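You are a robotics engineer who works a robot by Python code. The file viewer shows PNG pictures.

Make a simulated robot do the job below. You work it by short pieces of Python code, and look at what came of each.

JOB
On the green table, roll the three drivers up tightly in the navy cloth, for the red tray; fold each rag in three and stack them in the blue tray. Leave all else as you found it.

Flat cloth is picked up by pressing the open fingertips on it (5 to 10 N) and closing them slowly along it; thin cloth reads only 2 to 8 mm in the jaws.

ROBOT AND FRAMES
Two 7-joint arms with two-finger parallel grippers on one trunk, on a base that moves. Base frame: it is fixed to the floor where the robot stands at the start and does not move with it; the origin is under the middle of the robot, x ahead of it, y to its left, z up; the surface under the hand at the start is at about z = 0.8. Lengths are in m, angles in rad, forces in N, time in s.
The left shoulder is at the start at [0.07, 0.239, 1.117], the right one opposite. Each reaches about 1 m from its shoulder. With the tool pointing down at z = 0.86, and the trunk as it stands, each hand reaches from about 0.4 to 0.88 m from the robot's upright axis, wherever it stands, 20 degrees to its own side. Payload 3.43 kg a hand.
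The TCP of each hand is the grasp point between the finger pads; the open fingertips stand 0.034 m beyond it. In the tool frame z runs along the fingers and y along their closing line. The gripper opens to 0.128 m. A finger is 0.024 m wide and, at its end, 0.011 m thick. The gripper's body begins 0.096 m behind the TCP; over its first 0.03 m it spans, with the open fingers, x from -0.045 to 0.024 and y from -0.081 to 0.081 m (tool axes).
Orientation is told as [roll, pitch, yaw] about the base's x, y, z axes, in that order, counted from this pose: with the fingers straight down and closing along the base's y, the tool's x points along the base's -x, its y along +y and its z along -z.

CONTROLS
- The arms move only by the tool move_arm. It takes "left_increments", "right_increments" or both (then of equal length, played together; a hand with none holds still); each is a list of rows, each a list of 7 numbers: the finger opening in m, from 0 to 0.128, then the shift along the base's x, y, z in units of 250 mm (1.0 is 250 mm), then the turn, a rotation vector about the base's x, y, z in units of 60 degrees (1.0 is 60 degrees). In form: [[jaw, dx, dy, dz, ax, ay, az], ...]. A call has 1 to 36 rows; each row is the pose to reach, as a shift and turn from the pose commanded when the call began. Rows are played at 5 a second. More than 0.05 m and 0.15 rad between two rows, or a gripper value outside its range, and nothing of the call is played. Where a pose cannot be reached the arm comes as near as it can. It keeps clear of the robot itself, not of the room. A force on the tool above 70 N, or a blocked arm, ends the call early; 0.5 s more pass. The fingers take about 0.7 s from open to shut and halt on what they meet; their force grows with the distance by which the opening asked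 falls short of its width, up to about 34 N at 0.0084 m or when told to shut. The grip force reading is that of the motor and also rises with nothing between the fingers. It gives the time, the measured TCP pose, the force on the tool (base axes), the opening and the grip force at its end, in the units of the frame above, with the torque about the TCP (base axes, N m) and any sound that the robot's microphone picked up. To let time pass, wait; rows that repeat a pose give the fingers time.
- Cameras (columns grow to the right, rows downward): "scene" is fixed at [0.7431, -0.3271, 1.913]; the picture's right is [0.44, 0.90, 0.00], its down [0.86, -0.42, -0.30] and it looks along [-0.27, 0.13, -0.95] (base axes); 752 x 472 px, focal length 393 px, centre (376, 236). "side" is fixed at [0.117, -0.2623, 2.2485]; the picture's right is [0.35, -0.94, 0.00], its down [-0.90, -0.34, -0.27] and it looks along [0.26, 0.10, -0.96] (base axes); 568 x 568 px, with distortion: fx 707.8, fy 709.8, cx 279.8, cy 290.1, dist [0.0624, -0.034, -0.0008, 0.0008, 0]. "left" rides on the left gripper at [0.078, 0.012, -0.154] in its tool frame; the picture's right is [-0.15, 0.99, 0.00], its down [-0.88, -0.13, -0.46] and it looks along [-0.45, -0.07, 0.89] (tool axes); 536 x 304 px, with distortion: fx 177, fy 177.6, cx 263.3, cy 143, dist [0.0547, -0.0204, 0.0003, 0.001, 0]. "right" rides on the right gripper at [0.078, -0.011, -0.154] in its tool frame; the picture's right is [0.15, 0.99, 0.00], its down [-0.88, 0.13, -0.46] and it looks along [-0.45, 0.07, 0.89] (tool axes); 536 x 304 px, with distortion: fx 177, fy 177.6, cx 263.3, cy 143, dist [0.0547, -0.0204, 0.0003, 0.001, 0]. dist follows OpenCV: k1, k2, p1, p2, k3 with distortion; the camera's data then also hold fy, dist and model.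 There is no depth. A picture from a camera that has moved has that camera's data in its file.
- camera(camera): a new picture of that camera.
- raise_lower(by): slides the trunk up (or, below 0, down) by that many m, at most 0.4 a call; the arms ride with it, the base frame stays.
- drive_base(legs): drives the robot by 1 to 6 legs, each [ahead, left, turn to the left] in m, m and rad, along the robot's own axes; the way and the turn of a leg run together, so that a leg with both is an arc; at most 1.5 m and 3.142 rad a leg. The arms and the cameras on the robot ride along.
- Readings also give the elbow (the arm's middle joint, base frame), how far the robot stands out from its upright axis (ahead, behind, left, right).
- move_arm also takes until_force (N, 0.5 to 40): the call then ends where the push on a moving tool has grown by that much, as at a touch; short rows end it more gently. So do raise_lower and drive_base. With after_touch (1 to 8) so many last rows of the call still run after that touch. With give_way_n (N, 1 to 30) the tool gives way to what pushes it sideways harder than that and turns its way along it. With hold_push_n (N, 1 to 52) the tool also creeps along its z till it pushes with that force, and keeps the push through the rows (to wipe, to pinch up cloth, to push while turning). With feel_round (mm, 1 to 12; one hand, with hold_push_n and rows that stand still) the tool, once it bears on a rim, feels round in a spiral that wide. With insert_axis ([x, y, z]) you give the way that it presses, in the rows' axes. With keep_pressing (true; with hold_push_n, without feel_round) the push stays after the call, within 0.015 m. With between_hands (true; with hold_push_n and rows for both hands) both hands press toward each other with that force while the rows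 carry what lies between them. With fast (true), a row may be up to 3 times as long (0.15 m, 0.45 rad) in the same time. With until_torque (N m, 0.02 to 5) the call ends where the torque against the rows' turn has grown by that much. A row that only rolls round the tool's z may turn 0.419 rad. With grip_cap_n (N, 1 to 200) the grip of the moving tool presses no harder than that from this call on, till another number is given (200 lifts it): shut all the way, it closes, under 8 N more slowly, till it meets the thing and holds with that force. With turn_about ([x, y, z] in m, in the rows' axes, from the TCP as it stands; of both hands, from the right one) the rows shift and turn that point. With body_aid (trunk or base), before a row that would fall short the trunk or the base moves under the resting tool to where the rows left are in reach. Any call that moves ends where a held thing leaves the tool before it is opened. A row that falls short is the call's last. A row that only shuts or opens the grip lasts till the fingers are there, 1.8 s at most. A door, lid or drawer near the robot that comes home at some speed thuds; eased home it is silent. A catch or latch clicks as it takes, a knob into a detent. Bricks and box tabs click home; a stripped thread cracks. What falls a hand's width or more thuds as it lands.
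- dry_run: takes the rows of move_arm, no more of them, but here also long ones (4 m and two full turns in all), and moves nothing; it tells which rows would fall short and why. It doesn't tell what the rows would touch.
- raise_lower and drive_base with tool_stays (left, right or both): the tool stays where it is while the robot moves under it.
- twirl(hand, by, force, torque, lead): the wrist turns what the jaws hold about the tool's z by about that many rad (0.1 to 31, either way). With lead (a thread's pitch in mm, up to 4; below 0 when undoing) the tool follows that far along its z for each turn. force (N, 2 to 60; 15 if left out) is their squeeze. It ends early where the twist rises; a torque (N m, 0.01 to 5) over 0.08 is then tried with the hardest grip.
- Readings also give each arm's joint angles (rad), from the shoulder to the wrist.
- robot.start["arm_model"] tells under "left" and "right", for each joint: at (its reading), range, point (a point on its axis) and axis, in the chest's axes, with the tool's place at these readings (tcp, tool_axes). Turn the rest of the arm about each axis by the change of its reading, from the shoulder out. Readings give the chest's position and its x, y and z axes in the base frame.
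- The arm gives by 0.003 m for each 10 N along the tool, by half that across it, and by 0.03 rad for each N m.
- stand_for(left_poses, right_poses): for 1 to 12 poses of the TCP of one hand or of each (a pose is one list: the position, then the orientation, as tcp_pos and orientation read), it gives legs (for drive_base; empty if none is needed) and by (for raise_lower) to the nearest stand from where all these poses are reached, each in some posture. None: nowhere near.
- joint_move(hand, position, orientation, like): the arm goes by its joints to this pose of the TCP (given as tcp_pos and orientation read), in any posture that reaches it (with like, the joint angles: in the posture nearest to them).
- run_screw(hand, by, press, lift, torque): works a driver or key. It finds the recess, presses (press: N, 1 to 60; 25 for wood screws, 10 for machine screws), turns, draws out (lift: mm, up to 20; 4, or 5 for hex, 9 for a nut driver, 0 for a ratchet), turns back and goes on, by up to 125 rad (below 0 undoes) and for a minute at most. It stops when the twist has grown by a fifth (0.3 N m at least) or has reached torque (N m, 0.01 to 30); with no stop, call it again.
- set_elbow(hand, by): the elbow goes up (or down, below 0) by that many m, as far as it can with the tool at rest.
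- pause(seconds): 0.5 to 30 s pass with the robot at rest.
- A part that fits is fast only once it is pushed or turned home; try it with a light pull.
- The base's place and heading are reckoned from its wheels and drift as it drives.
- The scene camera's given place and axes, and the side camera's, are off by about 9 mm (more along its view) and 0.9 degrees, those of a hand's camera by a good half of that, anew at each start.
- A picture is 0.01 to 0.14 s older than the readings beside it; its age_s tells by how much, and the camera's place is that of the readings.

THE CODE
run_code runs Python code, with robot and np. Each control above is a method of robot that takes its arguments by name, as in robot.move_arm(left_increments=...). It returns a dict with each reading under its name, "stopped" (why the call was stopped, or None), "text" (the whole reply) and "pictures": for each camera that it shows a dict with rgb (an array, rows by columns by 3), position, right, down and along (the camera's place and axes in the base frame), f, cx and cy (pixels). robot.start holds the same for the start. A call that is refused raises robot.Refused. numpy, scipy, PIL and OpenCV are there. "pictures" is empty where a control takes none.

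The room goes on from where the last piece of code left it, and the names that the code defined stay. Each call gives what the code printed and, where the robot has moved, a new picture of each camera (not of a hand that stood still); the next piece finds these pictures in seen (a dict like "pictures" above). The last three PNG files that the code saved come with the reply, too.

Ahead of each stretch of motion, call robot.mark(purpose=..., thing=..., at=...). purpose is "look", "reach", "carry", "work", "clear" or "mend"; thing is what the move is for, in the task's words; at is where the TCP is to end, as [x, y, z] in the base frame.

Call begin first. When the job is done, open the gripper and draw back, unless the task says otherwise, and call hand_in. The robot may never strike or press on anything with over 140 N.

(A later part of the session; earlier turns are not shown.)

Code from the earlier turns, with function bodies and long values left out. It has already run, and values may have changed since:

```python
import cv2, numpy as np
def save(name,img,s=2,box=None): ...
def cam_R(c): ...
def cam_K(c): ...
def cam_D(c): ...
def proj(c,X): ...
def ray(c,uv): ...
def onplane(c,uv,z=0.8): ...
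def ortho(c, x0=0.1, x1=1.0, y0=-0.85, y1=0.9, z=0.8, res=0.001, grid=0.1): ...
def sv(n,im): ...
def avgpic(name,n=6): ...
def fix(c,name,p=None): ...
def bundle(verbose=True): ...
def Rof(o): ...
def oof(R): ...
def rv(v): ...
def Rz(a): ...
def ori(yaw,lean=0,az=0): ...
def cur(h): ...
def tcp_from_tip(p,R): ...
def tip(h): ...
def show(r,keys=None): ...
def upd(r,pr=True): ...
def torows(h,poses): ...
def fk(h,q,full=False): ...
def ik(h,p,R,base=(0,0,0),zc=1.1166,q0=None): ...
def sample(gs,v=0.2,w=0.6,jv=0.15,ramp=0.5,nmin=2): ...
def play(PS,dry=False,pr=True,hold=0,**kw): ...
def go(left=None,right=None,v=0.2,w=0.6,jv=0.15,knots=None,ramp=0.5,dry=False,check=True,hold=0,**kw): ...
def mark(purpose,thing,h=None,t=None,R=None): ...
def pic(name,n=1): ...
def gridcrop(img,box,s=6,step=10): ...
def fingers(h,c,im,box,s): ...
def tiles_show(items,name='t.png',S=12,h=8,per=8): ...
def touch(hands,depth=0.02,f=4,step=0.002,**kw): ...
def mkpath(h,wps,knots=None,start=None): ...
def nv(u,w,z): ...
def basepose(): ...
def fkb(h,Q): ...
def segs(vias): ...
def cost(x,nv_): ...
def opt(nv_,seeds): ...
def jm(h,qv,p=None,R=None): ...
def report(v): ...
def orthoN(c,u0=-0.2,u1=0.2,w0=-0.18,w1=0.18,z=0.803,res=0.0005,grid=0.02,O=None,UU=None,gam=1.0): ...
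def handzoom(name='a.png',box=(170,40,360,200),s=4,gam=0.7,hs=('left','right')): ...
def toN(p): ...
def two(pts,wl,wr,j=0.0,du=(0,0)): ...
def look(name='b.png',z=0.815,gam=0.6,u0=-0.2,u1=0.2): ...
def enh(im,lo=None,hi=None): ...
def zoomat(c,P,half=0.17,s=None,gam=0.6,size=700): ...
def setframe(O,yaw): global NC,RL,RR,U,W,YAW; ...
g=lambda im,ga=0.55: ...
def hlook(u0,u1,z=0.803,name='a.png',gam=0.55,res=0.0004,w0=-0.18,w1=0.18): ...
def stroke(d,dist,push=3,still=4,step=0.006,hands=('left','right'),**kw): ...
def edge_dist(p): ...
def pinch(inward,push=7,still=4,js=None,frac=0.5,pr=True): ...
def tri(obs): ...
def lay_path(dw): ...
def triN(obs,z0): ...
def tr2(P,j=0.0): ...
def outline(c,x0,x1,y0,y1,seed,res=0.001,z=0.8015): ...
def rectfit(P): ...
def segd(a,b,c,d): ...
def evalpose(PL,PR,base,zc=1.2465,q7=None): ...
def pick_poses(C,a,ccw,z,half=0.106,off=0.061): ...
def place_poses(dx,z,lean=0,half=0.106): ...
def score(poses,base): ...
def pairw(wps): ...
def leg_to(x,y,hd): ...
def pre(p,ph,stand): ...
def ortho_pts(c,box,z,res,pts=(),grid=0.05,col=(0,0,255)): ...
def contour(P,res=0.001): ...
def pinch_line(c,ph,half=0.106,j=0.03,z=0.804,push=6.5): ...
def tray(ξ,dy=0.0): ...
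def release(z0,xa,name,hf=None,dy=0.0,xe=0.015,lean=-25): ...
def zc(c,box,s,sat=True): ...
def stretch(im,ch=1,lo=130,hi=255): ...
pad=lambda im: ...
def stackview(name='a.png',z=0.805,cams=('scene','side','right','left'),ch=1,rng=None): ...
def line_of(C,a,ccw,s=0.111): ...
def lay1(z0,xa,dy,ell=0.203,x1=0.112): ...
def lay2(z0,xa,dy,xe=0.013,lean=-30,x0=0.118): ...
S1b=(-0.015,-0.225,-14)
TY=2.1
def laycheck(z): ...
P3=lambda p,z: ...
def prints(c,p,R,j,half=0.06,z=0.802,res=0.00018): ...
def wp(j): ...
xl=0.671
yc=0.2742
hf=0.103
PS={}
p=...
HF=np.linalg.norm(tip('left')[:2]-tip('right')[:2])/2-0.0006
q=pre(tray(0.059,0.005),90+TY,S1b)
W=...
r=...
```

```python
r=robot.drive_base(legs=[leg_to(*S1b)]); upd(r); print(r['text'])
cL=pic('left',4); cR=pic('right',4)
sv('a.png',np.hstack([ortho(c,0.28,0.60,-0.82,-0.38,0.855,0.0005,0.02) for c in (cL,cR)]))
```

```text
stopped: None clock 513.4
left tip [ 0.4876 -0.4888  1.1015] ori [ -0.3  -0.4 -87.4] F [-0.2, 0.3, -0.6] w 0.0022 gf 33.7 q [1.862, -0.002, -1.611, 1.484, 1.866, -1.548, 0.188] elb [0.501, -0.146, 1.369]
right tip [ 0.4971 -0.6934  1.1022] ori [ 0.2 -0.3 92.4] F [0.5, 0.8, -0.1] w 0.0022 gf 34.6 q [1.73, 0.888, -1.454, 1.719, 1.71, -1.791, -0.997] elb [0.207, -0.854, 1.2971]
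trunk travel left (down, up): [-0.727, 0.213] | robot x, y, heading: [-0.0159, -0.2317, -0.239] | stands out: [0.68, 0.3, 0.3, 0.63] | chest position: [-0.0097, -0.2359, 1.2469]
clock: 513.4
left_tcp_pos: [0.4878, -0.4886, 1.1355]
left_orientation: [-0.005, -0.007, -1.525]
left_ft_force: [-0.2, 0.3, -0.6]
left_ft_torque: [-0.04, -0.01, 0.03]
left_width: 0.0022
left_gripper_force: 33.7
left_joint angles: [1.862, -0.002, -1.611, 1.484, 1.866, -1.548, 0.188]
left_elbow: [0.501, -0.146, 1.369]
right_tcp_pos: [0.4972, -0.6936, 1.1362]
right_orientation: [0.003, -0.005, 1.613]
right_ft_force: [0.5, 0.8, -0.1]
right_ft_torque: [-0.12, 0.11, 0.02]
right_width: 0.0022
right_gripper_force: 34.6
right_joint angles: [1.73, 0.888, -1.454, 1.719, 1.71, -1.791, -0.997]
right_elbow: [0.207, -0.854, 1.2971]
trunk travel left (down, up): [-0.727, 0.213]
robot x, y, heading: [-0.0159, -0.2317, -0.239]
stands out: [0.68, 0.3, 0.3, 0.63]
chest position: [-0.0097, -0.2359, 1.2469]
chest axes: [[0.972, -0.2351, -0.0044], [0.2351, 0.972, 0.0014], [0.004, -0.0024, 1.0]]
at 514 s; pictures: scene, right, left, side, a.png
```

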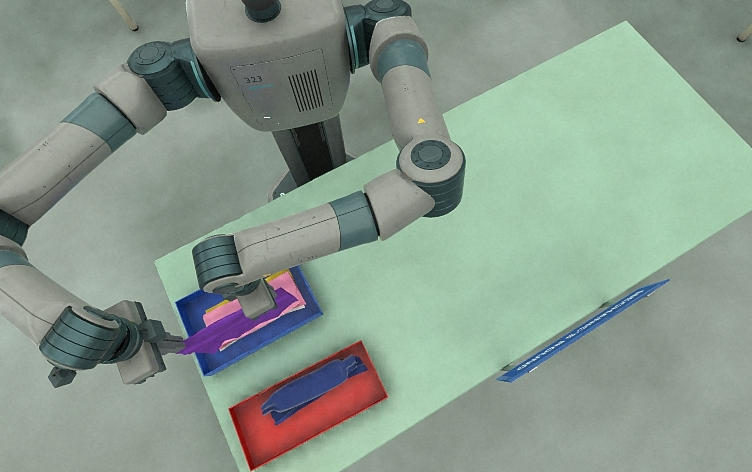

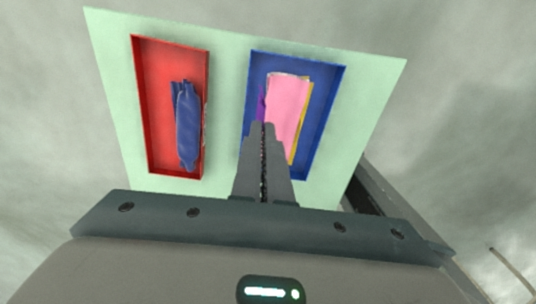

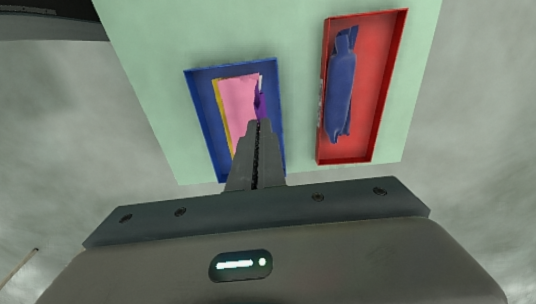

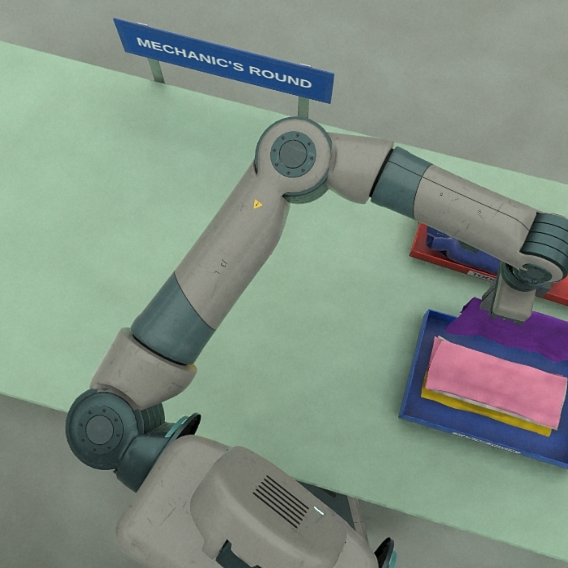

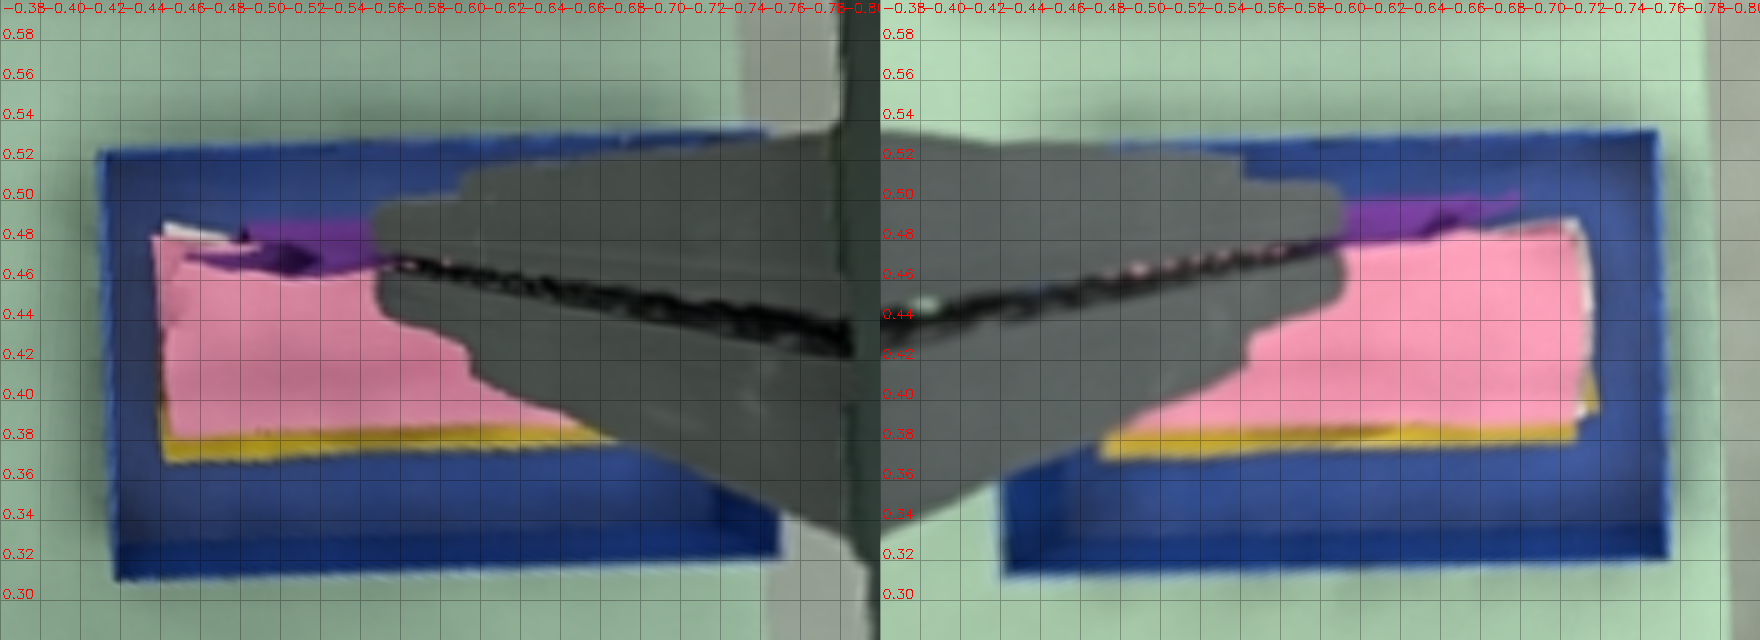

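```python
TC=np.array([0.4225,-0.602]); TY=1.9; DY=0.007; z0=0.834
W=lay1(z0,0.043,DY,ell=0.198,x1=0.1105)
print([np.round(w[0],3) for w in W['right']], tip('right'))
if go(**W,v=0.085,dry=True):
    p=W['right'][-1]; mark('work','purple rag',t=p[0],R=p[1])
    r=go(**W,v=0.085,check=False)
    laycheck(0.835)
```

```text
[array([ 0.485, -0.695,  1.077]), array([ 0.481, -0.695,  1.05 ]), array([ 0.467, -0.696,  1.032]), array([ 0.409, -0.698,  0.982]), array([ 0.358, -0.7  ,  0.94 ])] [ 0.4971 -0.6934  1.1022]
dry 16 every row is in reach
stopped: None clock 517.3
left tip [ 0.3516 -0.495   0.9395] ori [ -0.1   0.1 -87.9] F [-0.5, 0.5, 0.3] w 0.0022 gf 34.1 q [1.695, -0.126, -1.775, 1.796, 1.641, -1.33, 0.604] elb [0.497, -0.198, 1.29]
right tip [ 0.3579 -0.7     0.9398] ori [-0.2 -0.2 91.9] F [0.4, 0.5, -0.1] w 0.0022 gf 33.5 q [1.471, 1.201, -1.548, 2.187, 1.497, -1.531, -0.855] elb [0.085, -0.902, 1.227]
left joints allow a turn about the tool's z of: [3.491, -2.443] | right joints allow a turn about the tool's z of: [3.84, -2.094] | trunk travel left (down, up): [-0.727, 0.213] | robot x, y, heading: [-0.0159, -0.2317, -0.239] | stands out: [0.57, 0.3, 0.3, 0.7] | chest position: [-0.0109, -0.2368, 1.2442]
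at 517 s; pictures: scene, right, left, side, a.png, b.png
```

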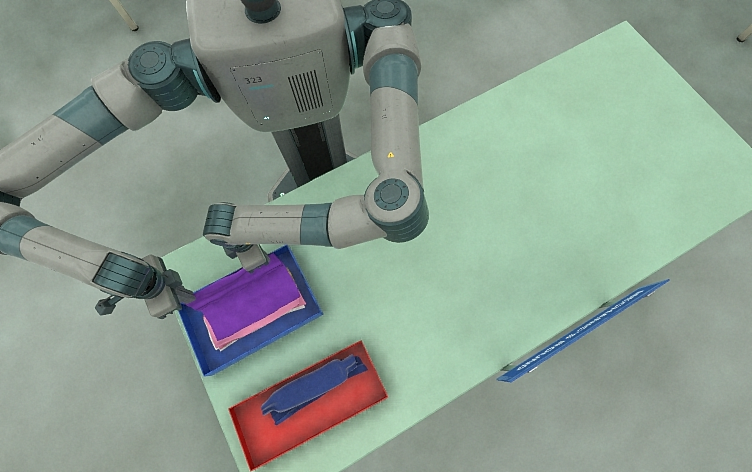

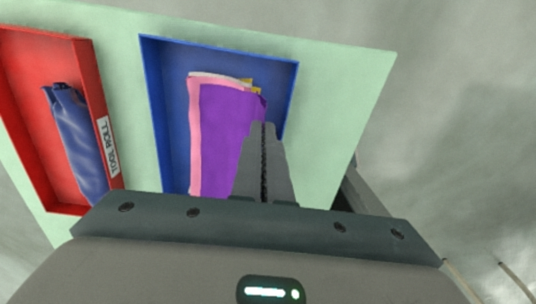

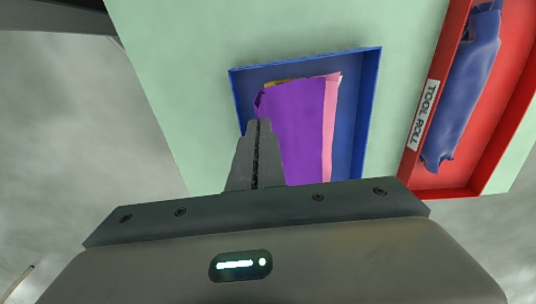

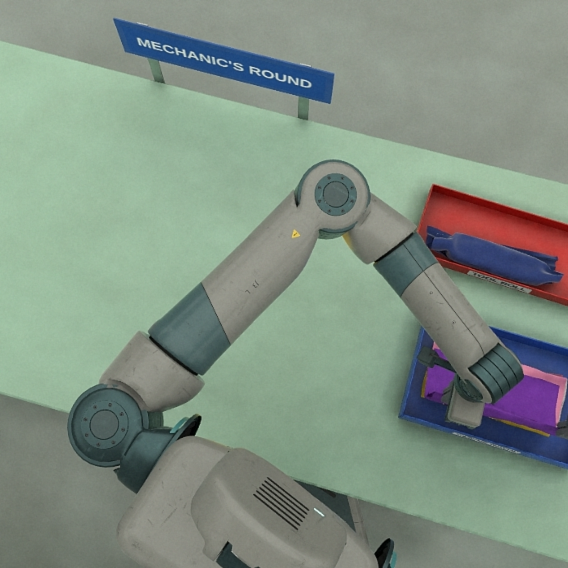

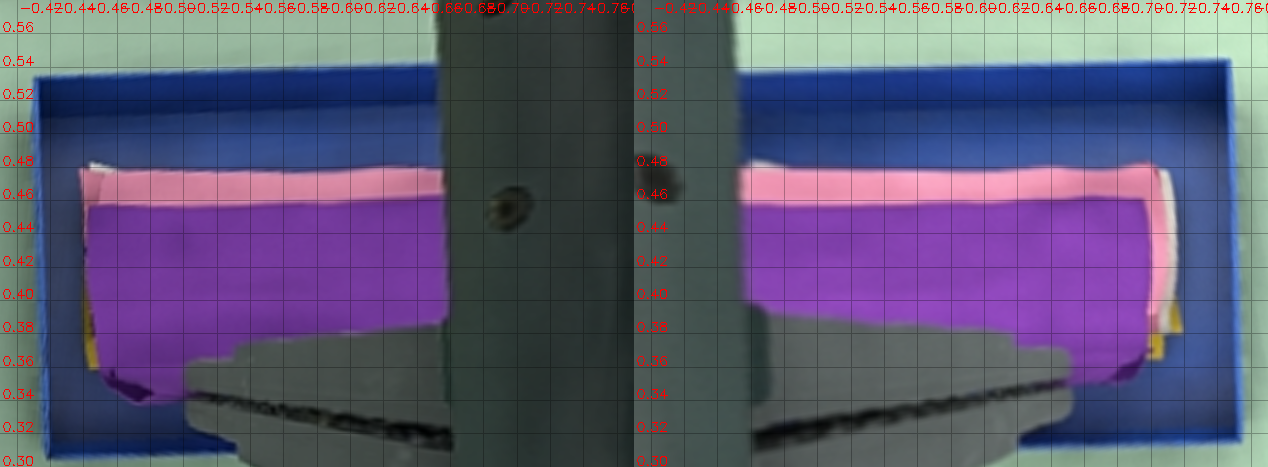

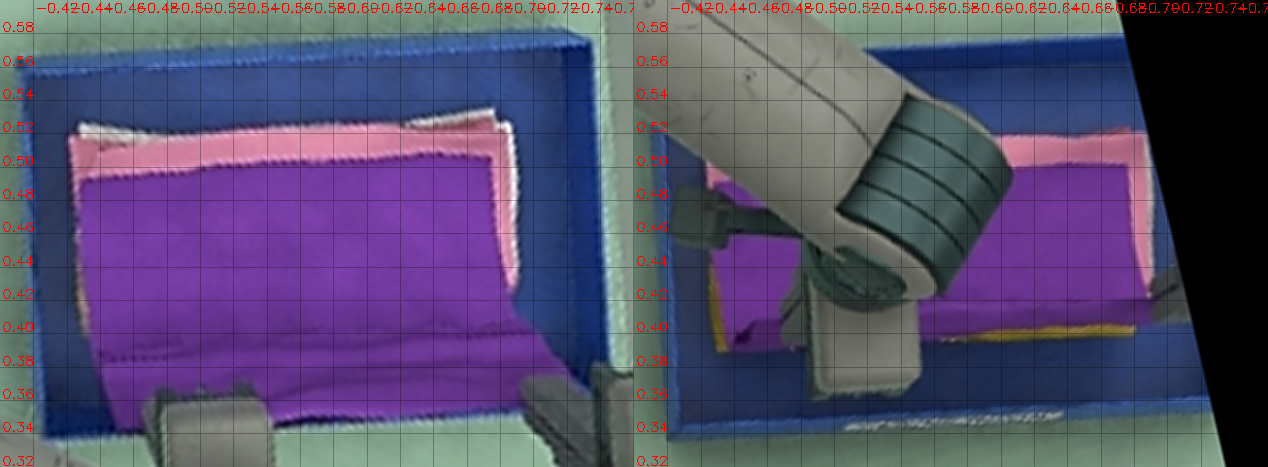

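```python
xa=0.047
W=lay2(z0+0.003,xa,DY-0.001,xe=0.0145,x0=0.119)
if go(**W,v=0.07,w=0.35,dry=True):
    p=W['right'][-1]; mark('work','purple rag',t=p[0],R=p[1])
    r=go(**W,v=0.07,w=0.35,check=False)
    laycheck(0.84)
    handzoom('c.png',box=(150,50,380,190),s=4)
```

```text
dry 15 every row is in reach
stopped: None clock 520.7
left tip [ 0.4509 -0.4932  0.851 ] ori [-29.8  -0.4 -88.4] F [-0.2, 0.2, 0.1] w 0.0022 gf 33.8 q [1.361, -0.038, -1.684, 1.133, 1.941, -1.457, -0.19] elb [0.503, -0.162, 1.155]
right tip [ 0.4584 -0.6968  0.8501] ori [30.   0.4 91.9] F [0.0, 0.1, 0.6] w 0.0022 gf 33.9 q [1.375, 0.667, -1.67, 1.325, 1.667, -1.803, -1.162] elb [0.28, -0.797, 1.175]
left joints allow a turn about the tool's z of: [2.793, -3.491] | right joints allow a turn about the tool's z of: [4.189, -1.745] | trunk travel left (down, up): [-0.727, 0.213] | robot x, y, heading: [-0.0159, -0.2317, -0.239] | stands out: [0.76, 0.3, 0.3, 0.56] | chest position: [-0.0092, -0.2362, 1.2469]
at 521 s; pictures: scene, right, left, side, a.png, b.png, c.png
```

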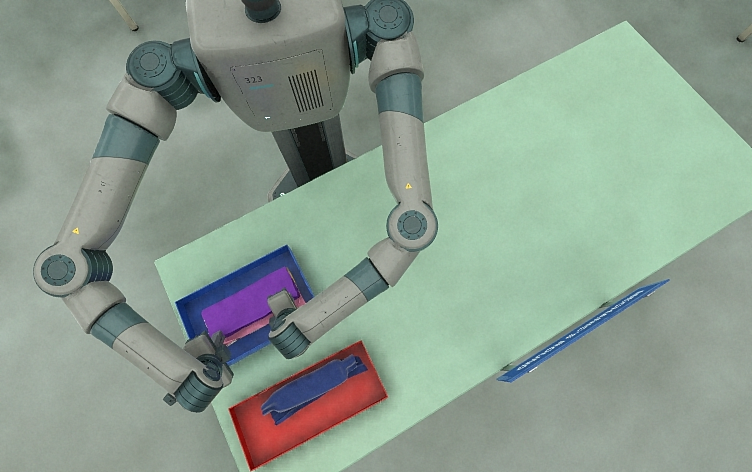

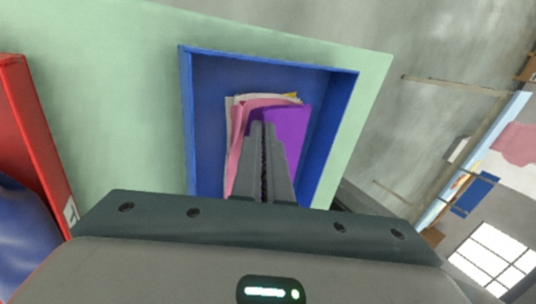

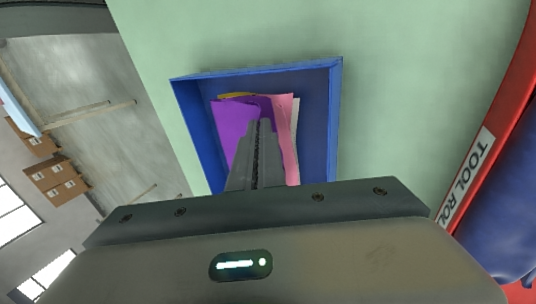

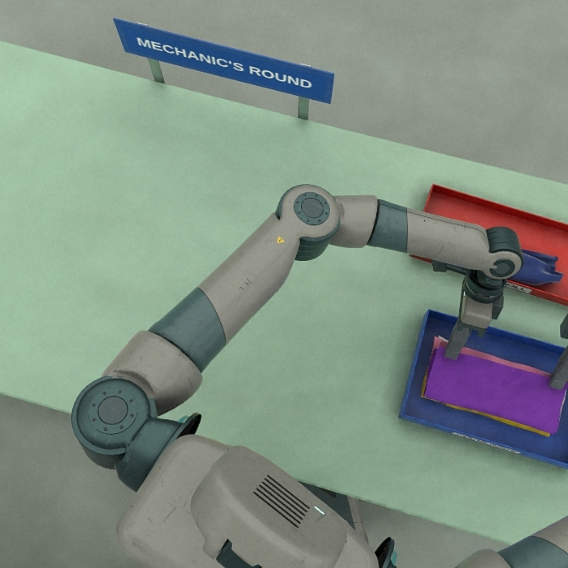

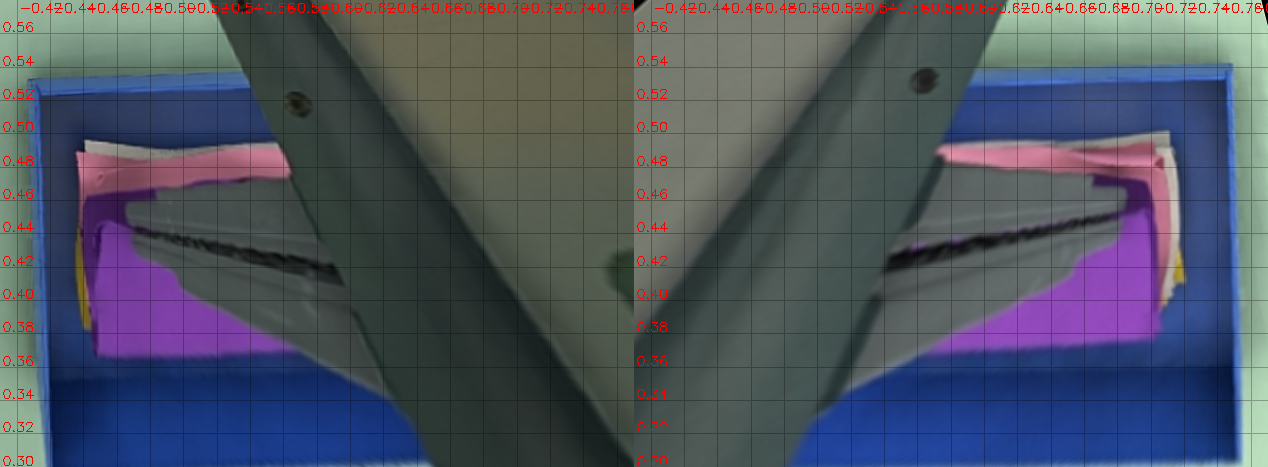

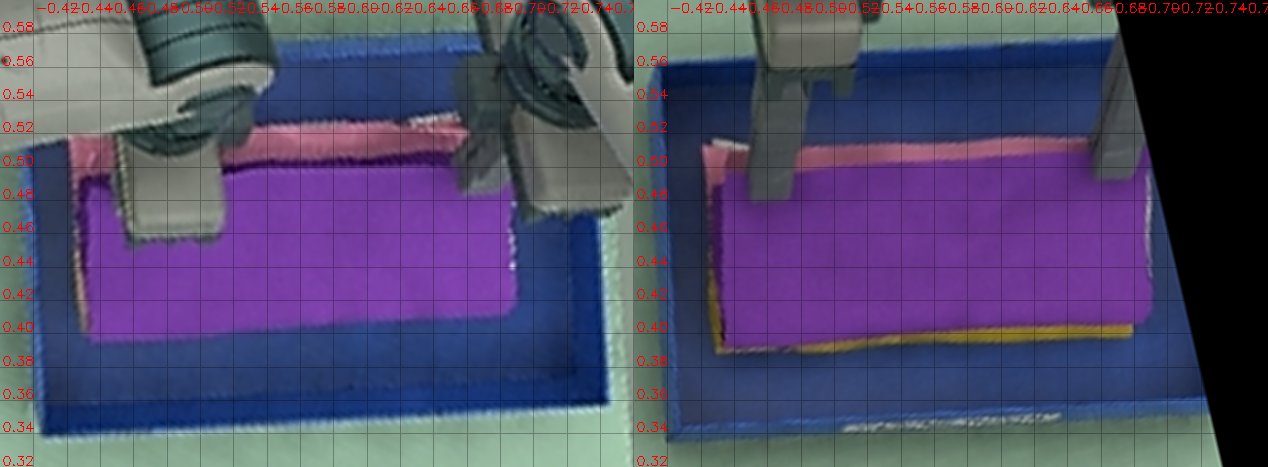

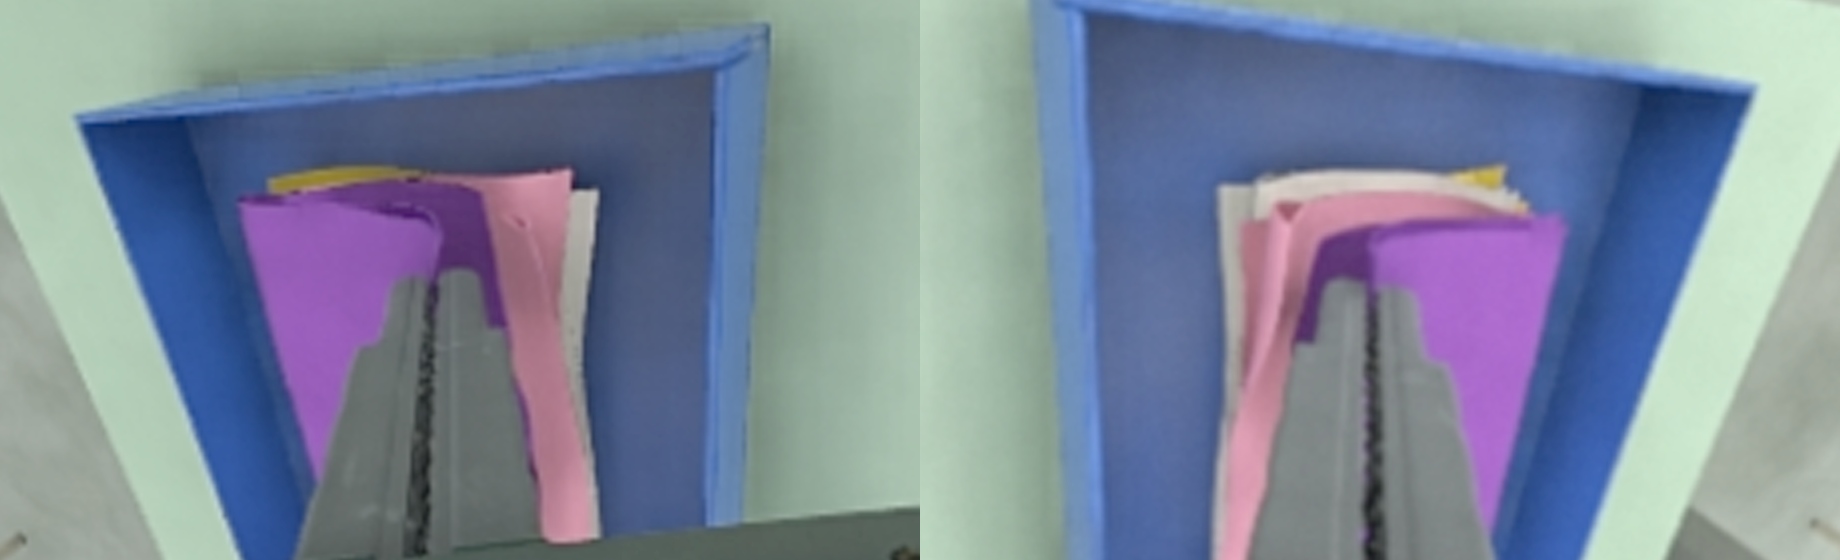

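```python
DY2=DY-0.001
fin=[(*tray(0.05,DY2),0.99,90+TY,0.112,-8,0.06),(*tray(0.02,DY2),1.05,90+TY,0.125,0,0.09)]
up=release(z0+0.004,xa,'purple rag',dy=DY2,xe=0.0145,lean=-30)
W=pairw(up+fin); p=W['right'][-1]; mark('clear','purple rag',t=p[0],R=p[1])
r=go(**W,v=0.12,w=0.45,ramp=0.8)
sv('a.png',np.hstack([ortho(pic(n,6),0.30,0.58,-0.79,-0.41,0.84,0.0005,0) for n in ('left','right')]))
sv('b.png',np.hstack([ortho(pic(n,6),0.32,0.60,-0.78,-0.40,0.84,0.0005,0.02) for n in ('scene','side')]))
```

```text
dry 14 every row is in reach
stopped: None clock 524.6
left tip [ 0.4384 -0.4705  1.0503] ori [  0.2   0.3 -87.9] F [-0.1, 0.3, -0.8] w 0.089 gf 0.0 q [1.834, 0.014, -1.672, 1.693, 1.817, -1.449, 0.353] elb [0.507, -0.14, 1.357]
right tip [ 0.4467 -0.7209  1.0501] ori [ 0.1  0.2 92. ] F [0.9, 0.6, -0.6] w 0.0893 gf 0.1 q [1.66, 1.037, -1.484, 1.883, 1.658, -1.716, -0.99] elb [0.152, -0.882, 1.273]
left joints allow a turn about the tool's z of: [3.316, -3.142] | right joints allow a turn about the tool's z of: [4.014, -1.92] | trunk travel left (down, up): [-0.727, 0.213] | robot x, y, heading: [-0.0159, -0.2317, -0.239] | stands out: [0.63, 0.3, 0.3, 0.67] | chest position: [-0.0102, -0.2365, 1.2478]
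at 525 s; pictures: scene, right, left, side, a.png, b.png
```

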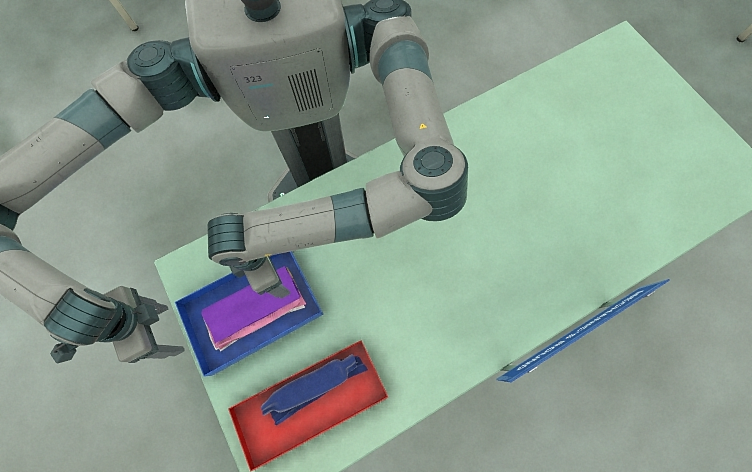

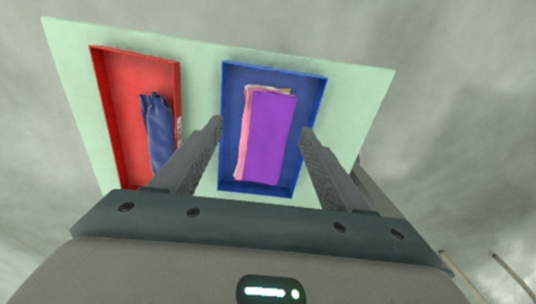

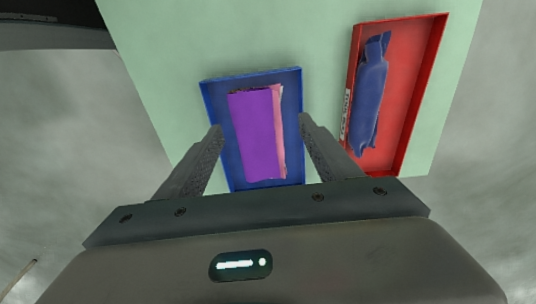

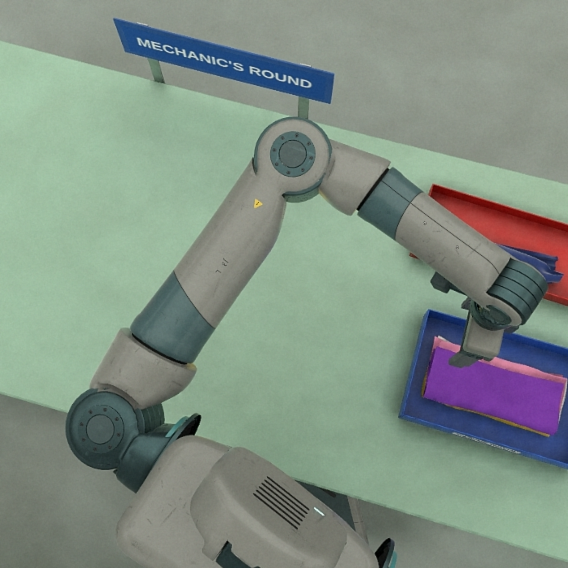

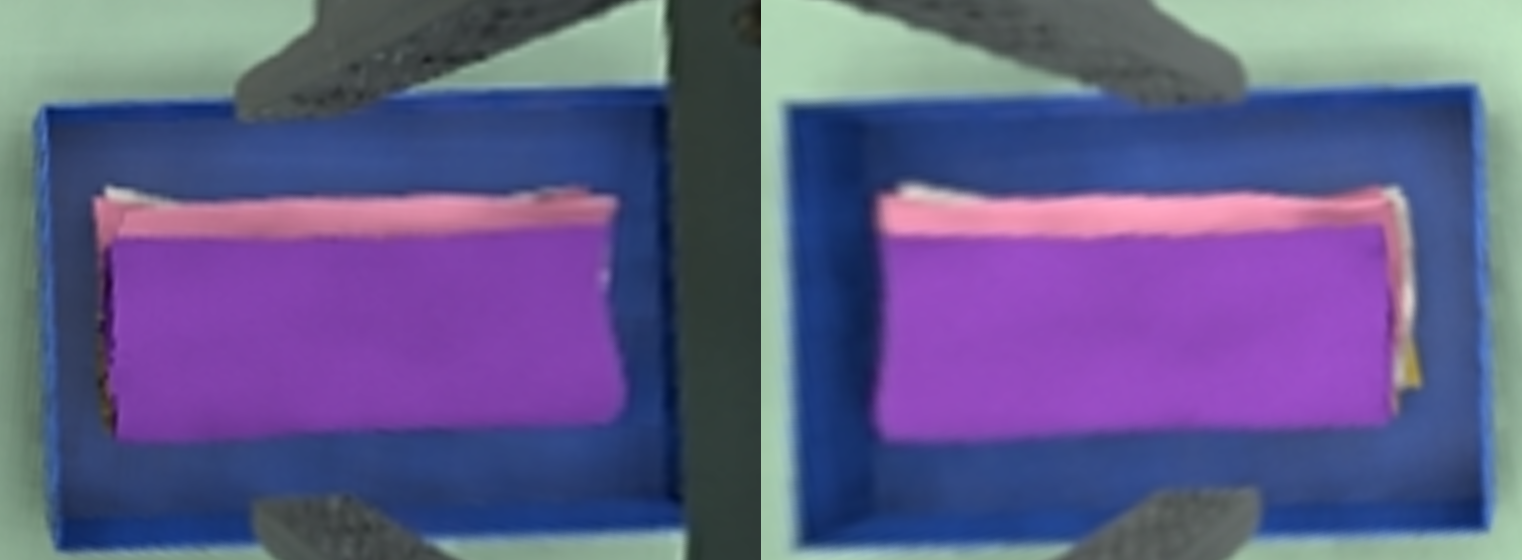

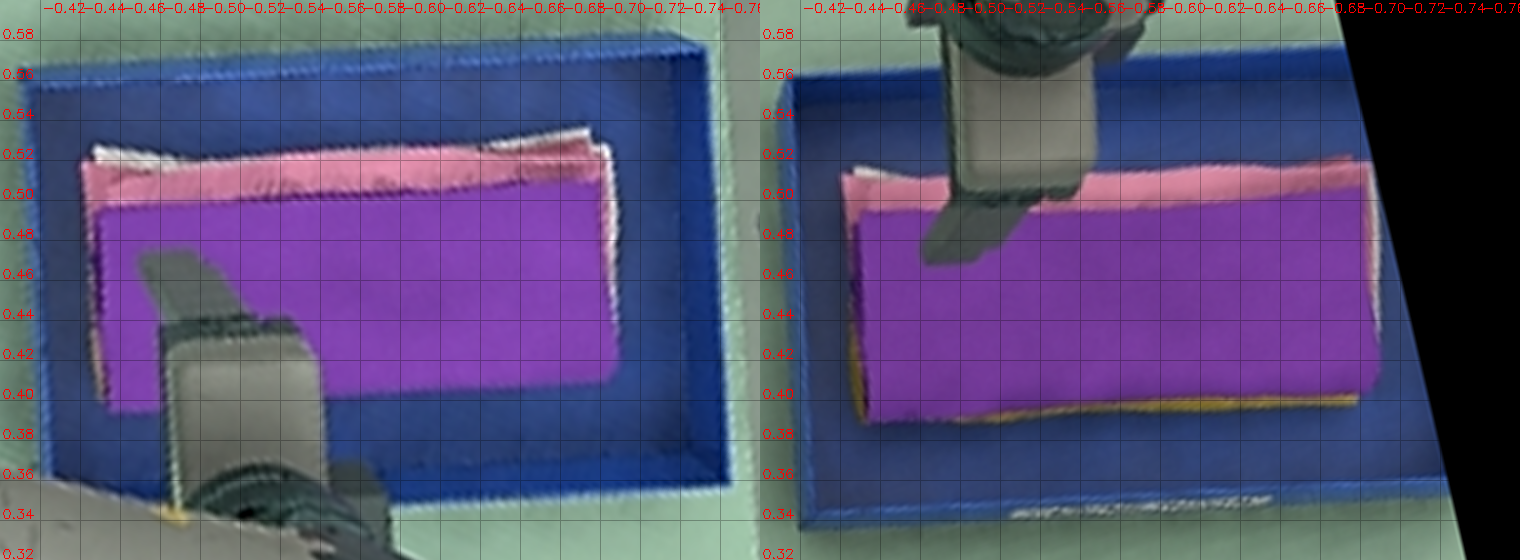

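```python
s0=robot.start['pictures']
a=np.vstack([s0['scene']['rgb'],pic('scene',3)['rgb']]).astype(np.uint8)
b=np.vstack([cv2.resize(s0['side']['rgb'].astype(np.uint8),(472,472)),cv2.resize(pic('side',3)['rgb'].astype(np.uint8),(472,472))])
sv('a.png',np.hstack([a,b]))
sv('b.png',np.hstack([zc(pic('scene',6),(215,330,395,472),5)[:700],zc(pic('left',6),(320,0,460,180),4)[:700]]))
```

```text
at 525 s; pictures: a.png, b.png
```

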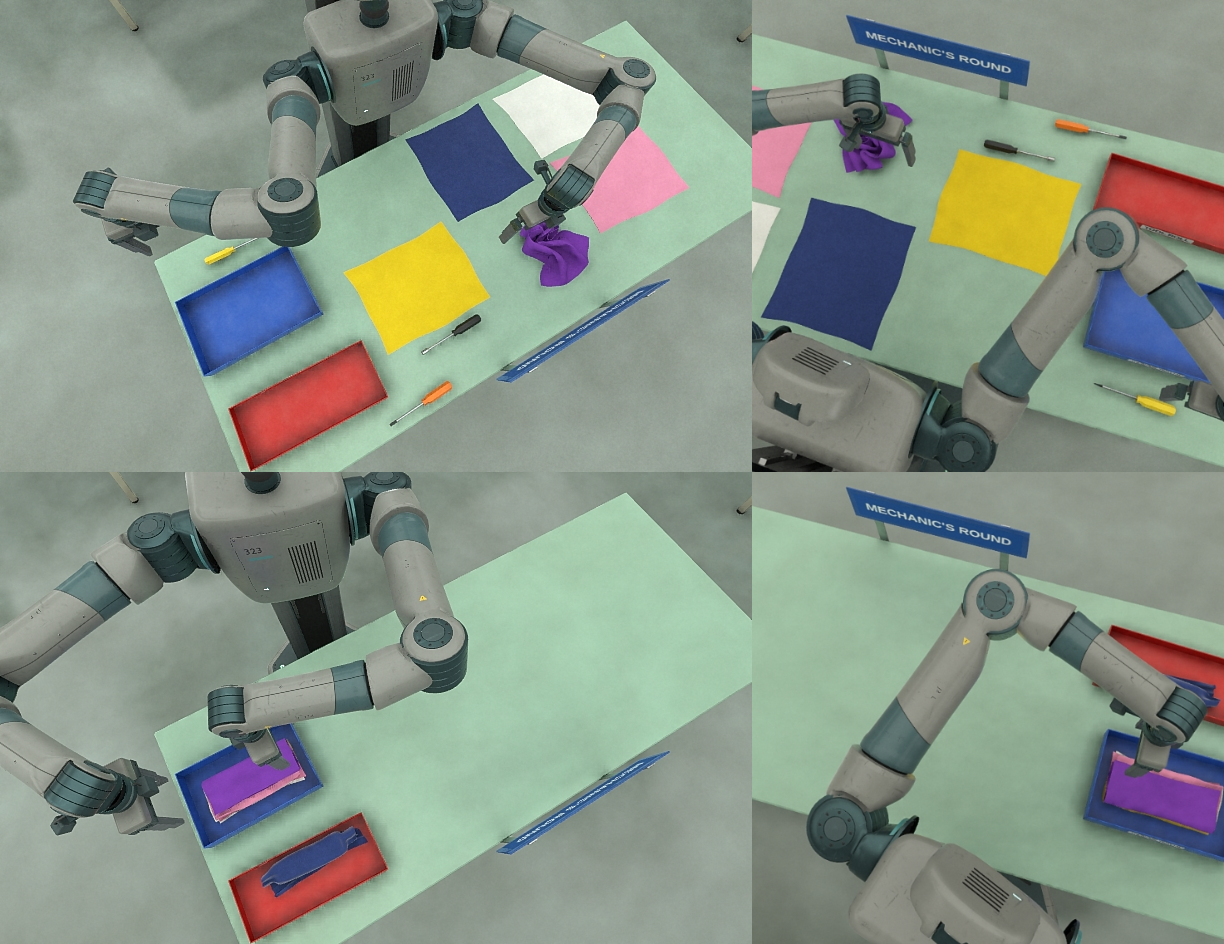

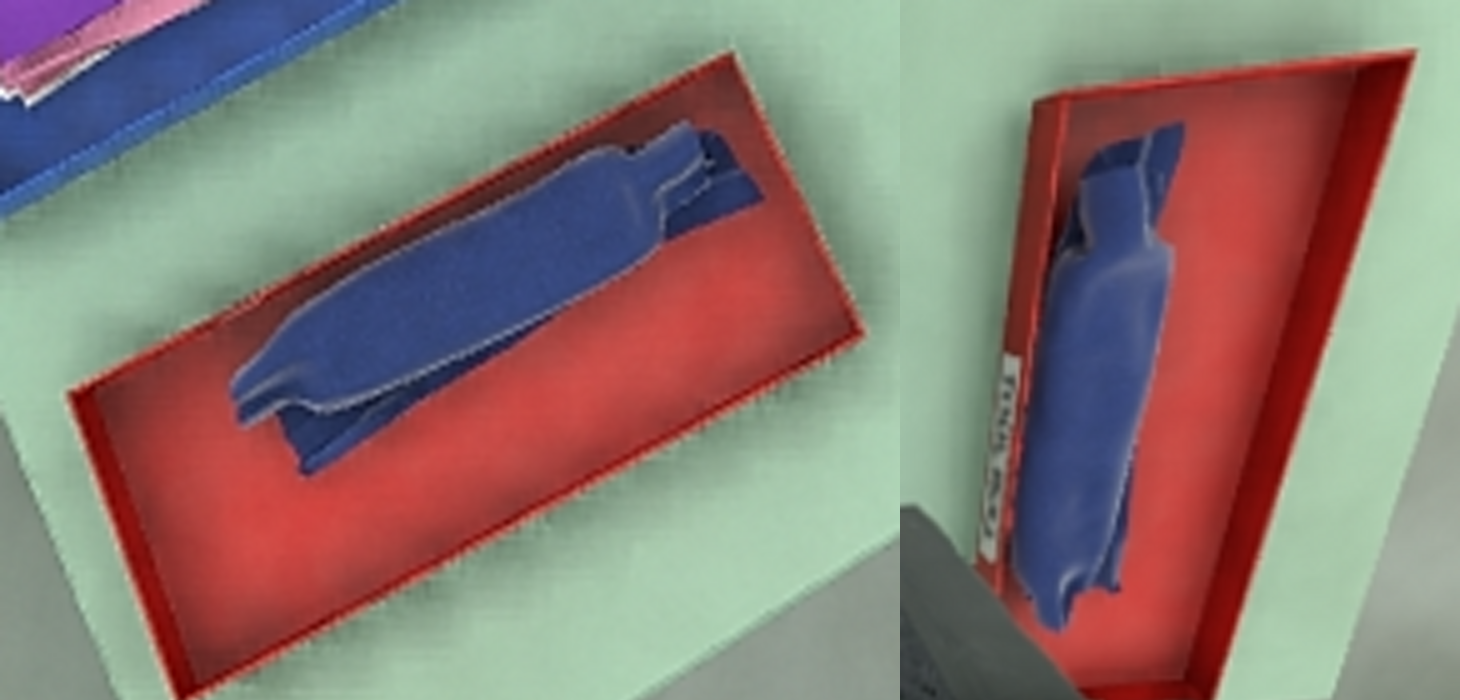

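Request:
hand_in()

```text
Handed in.
```

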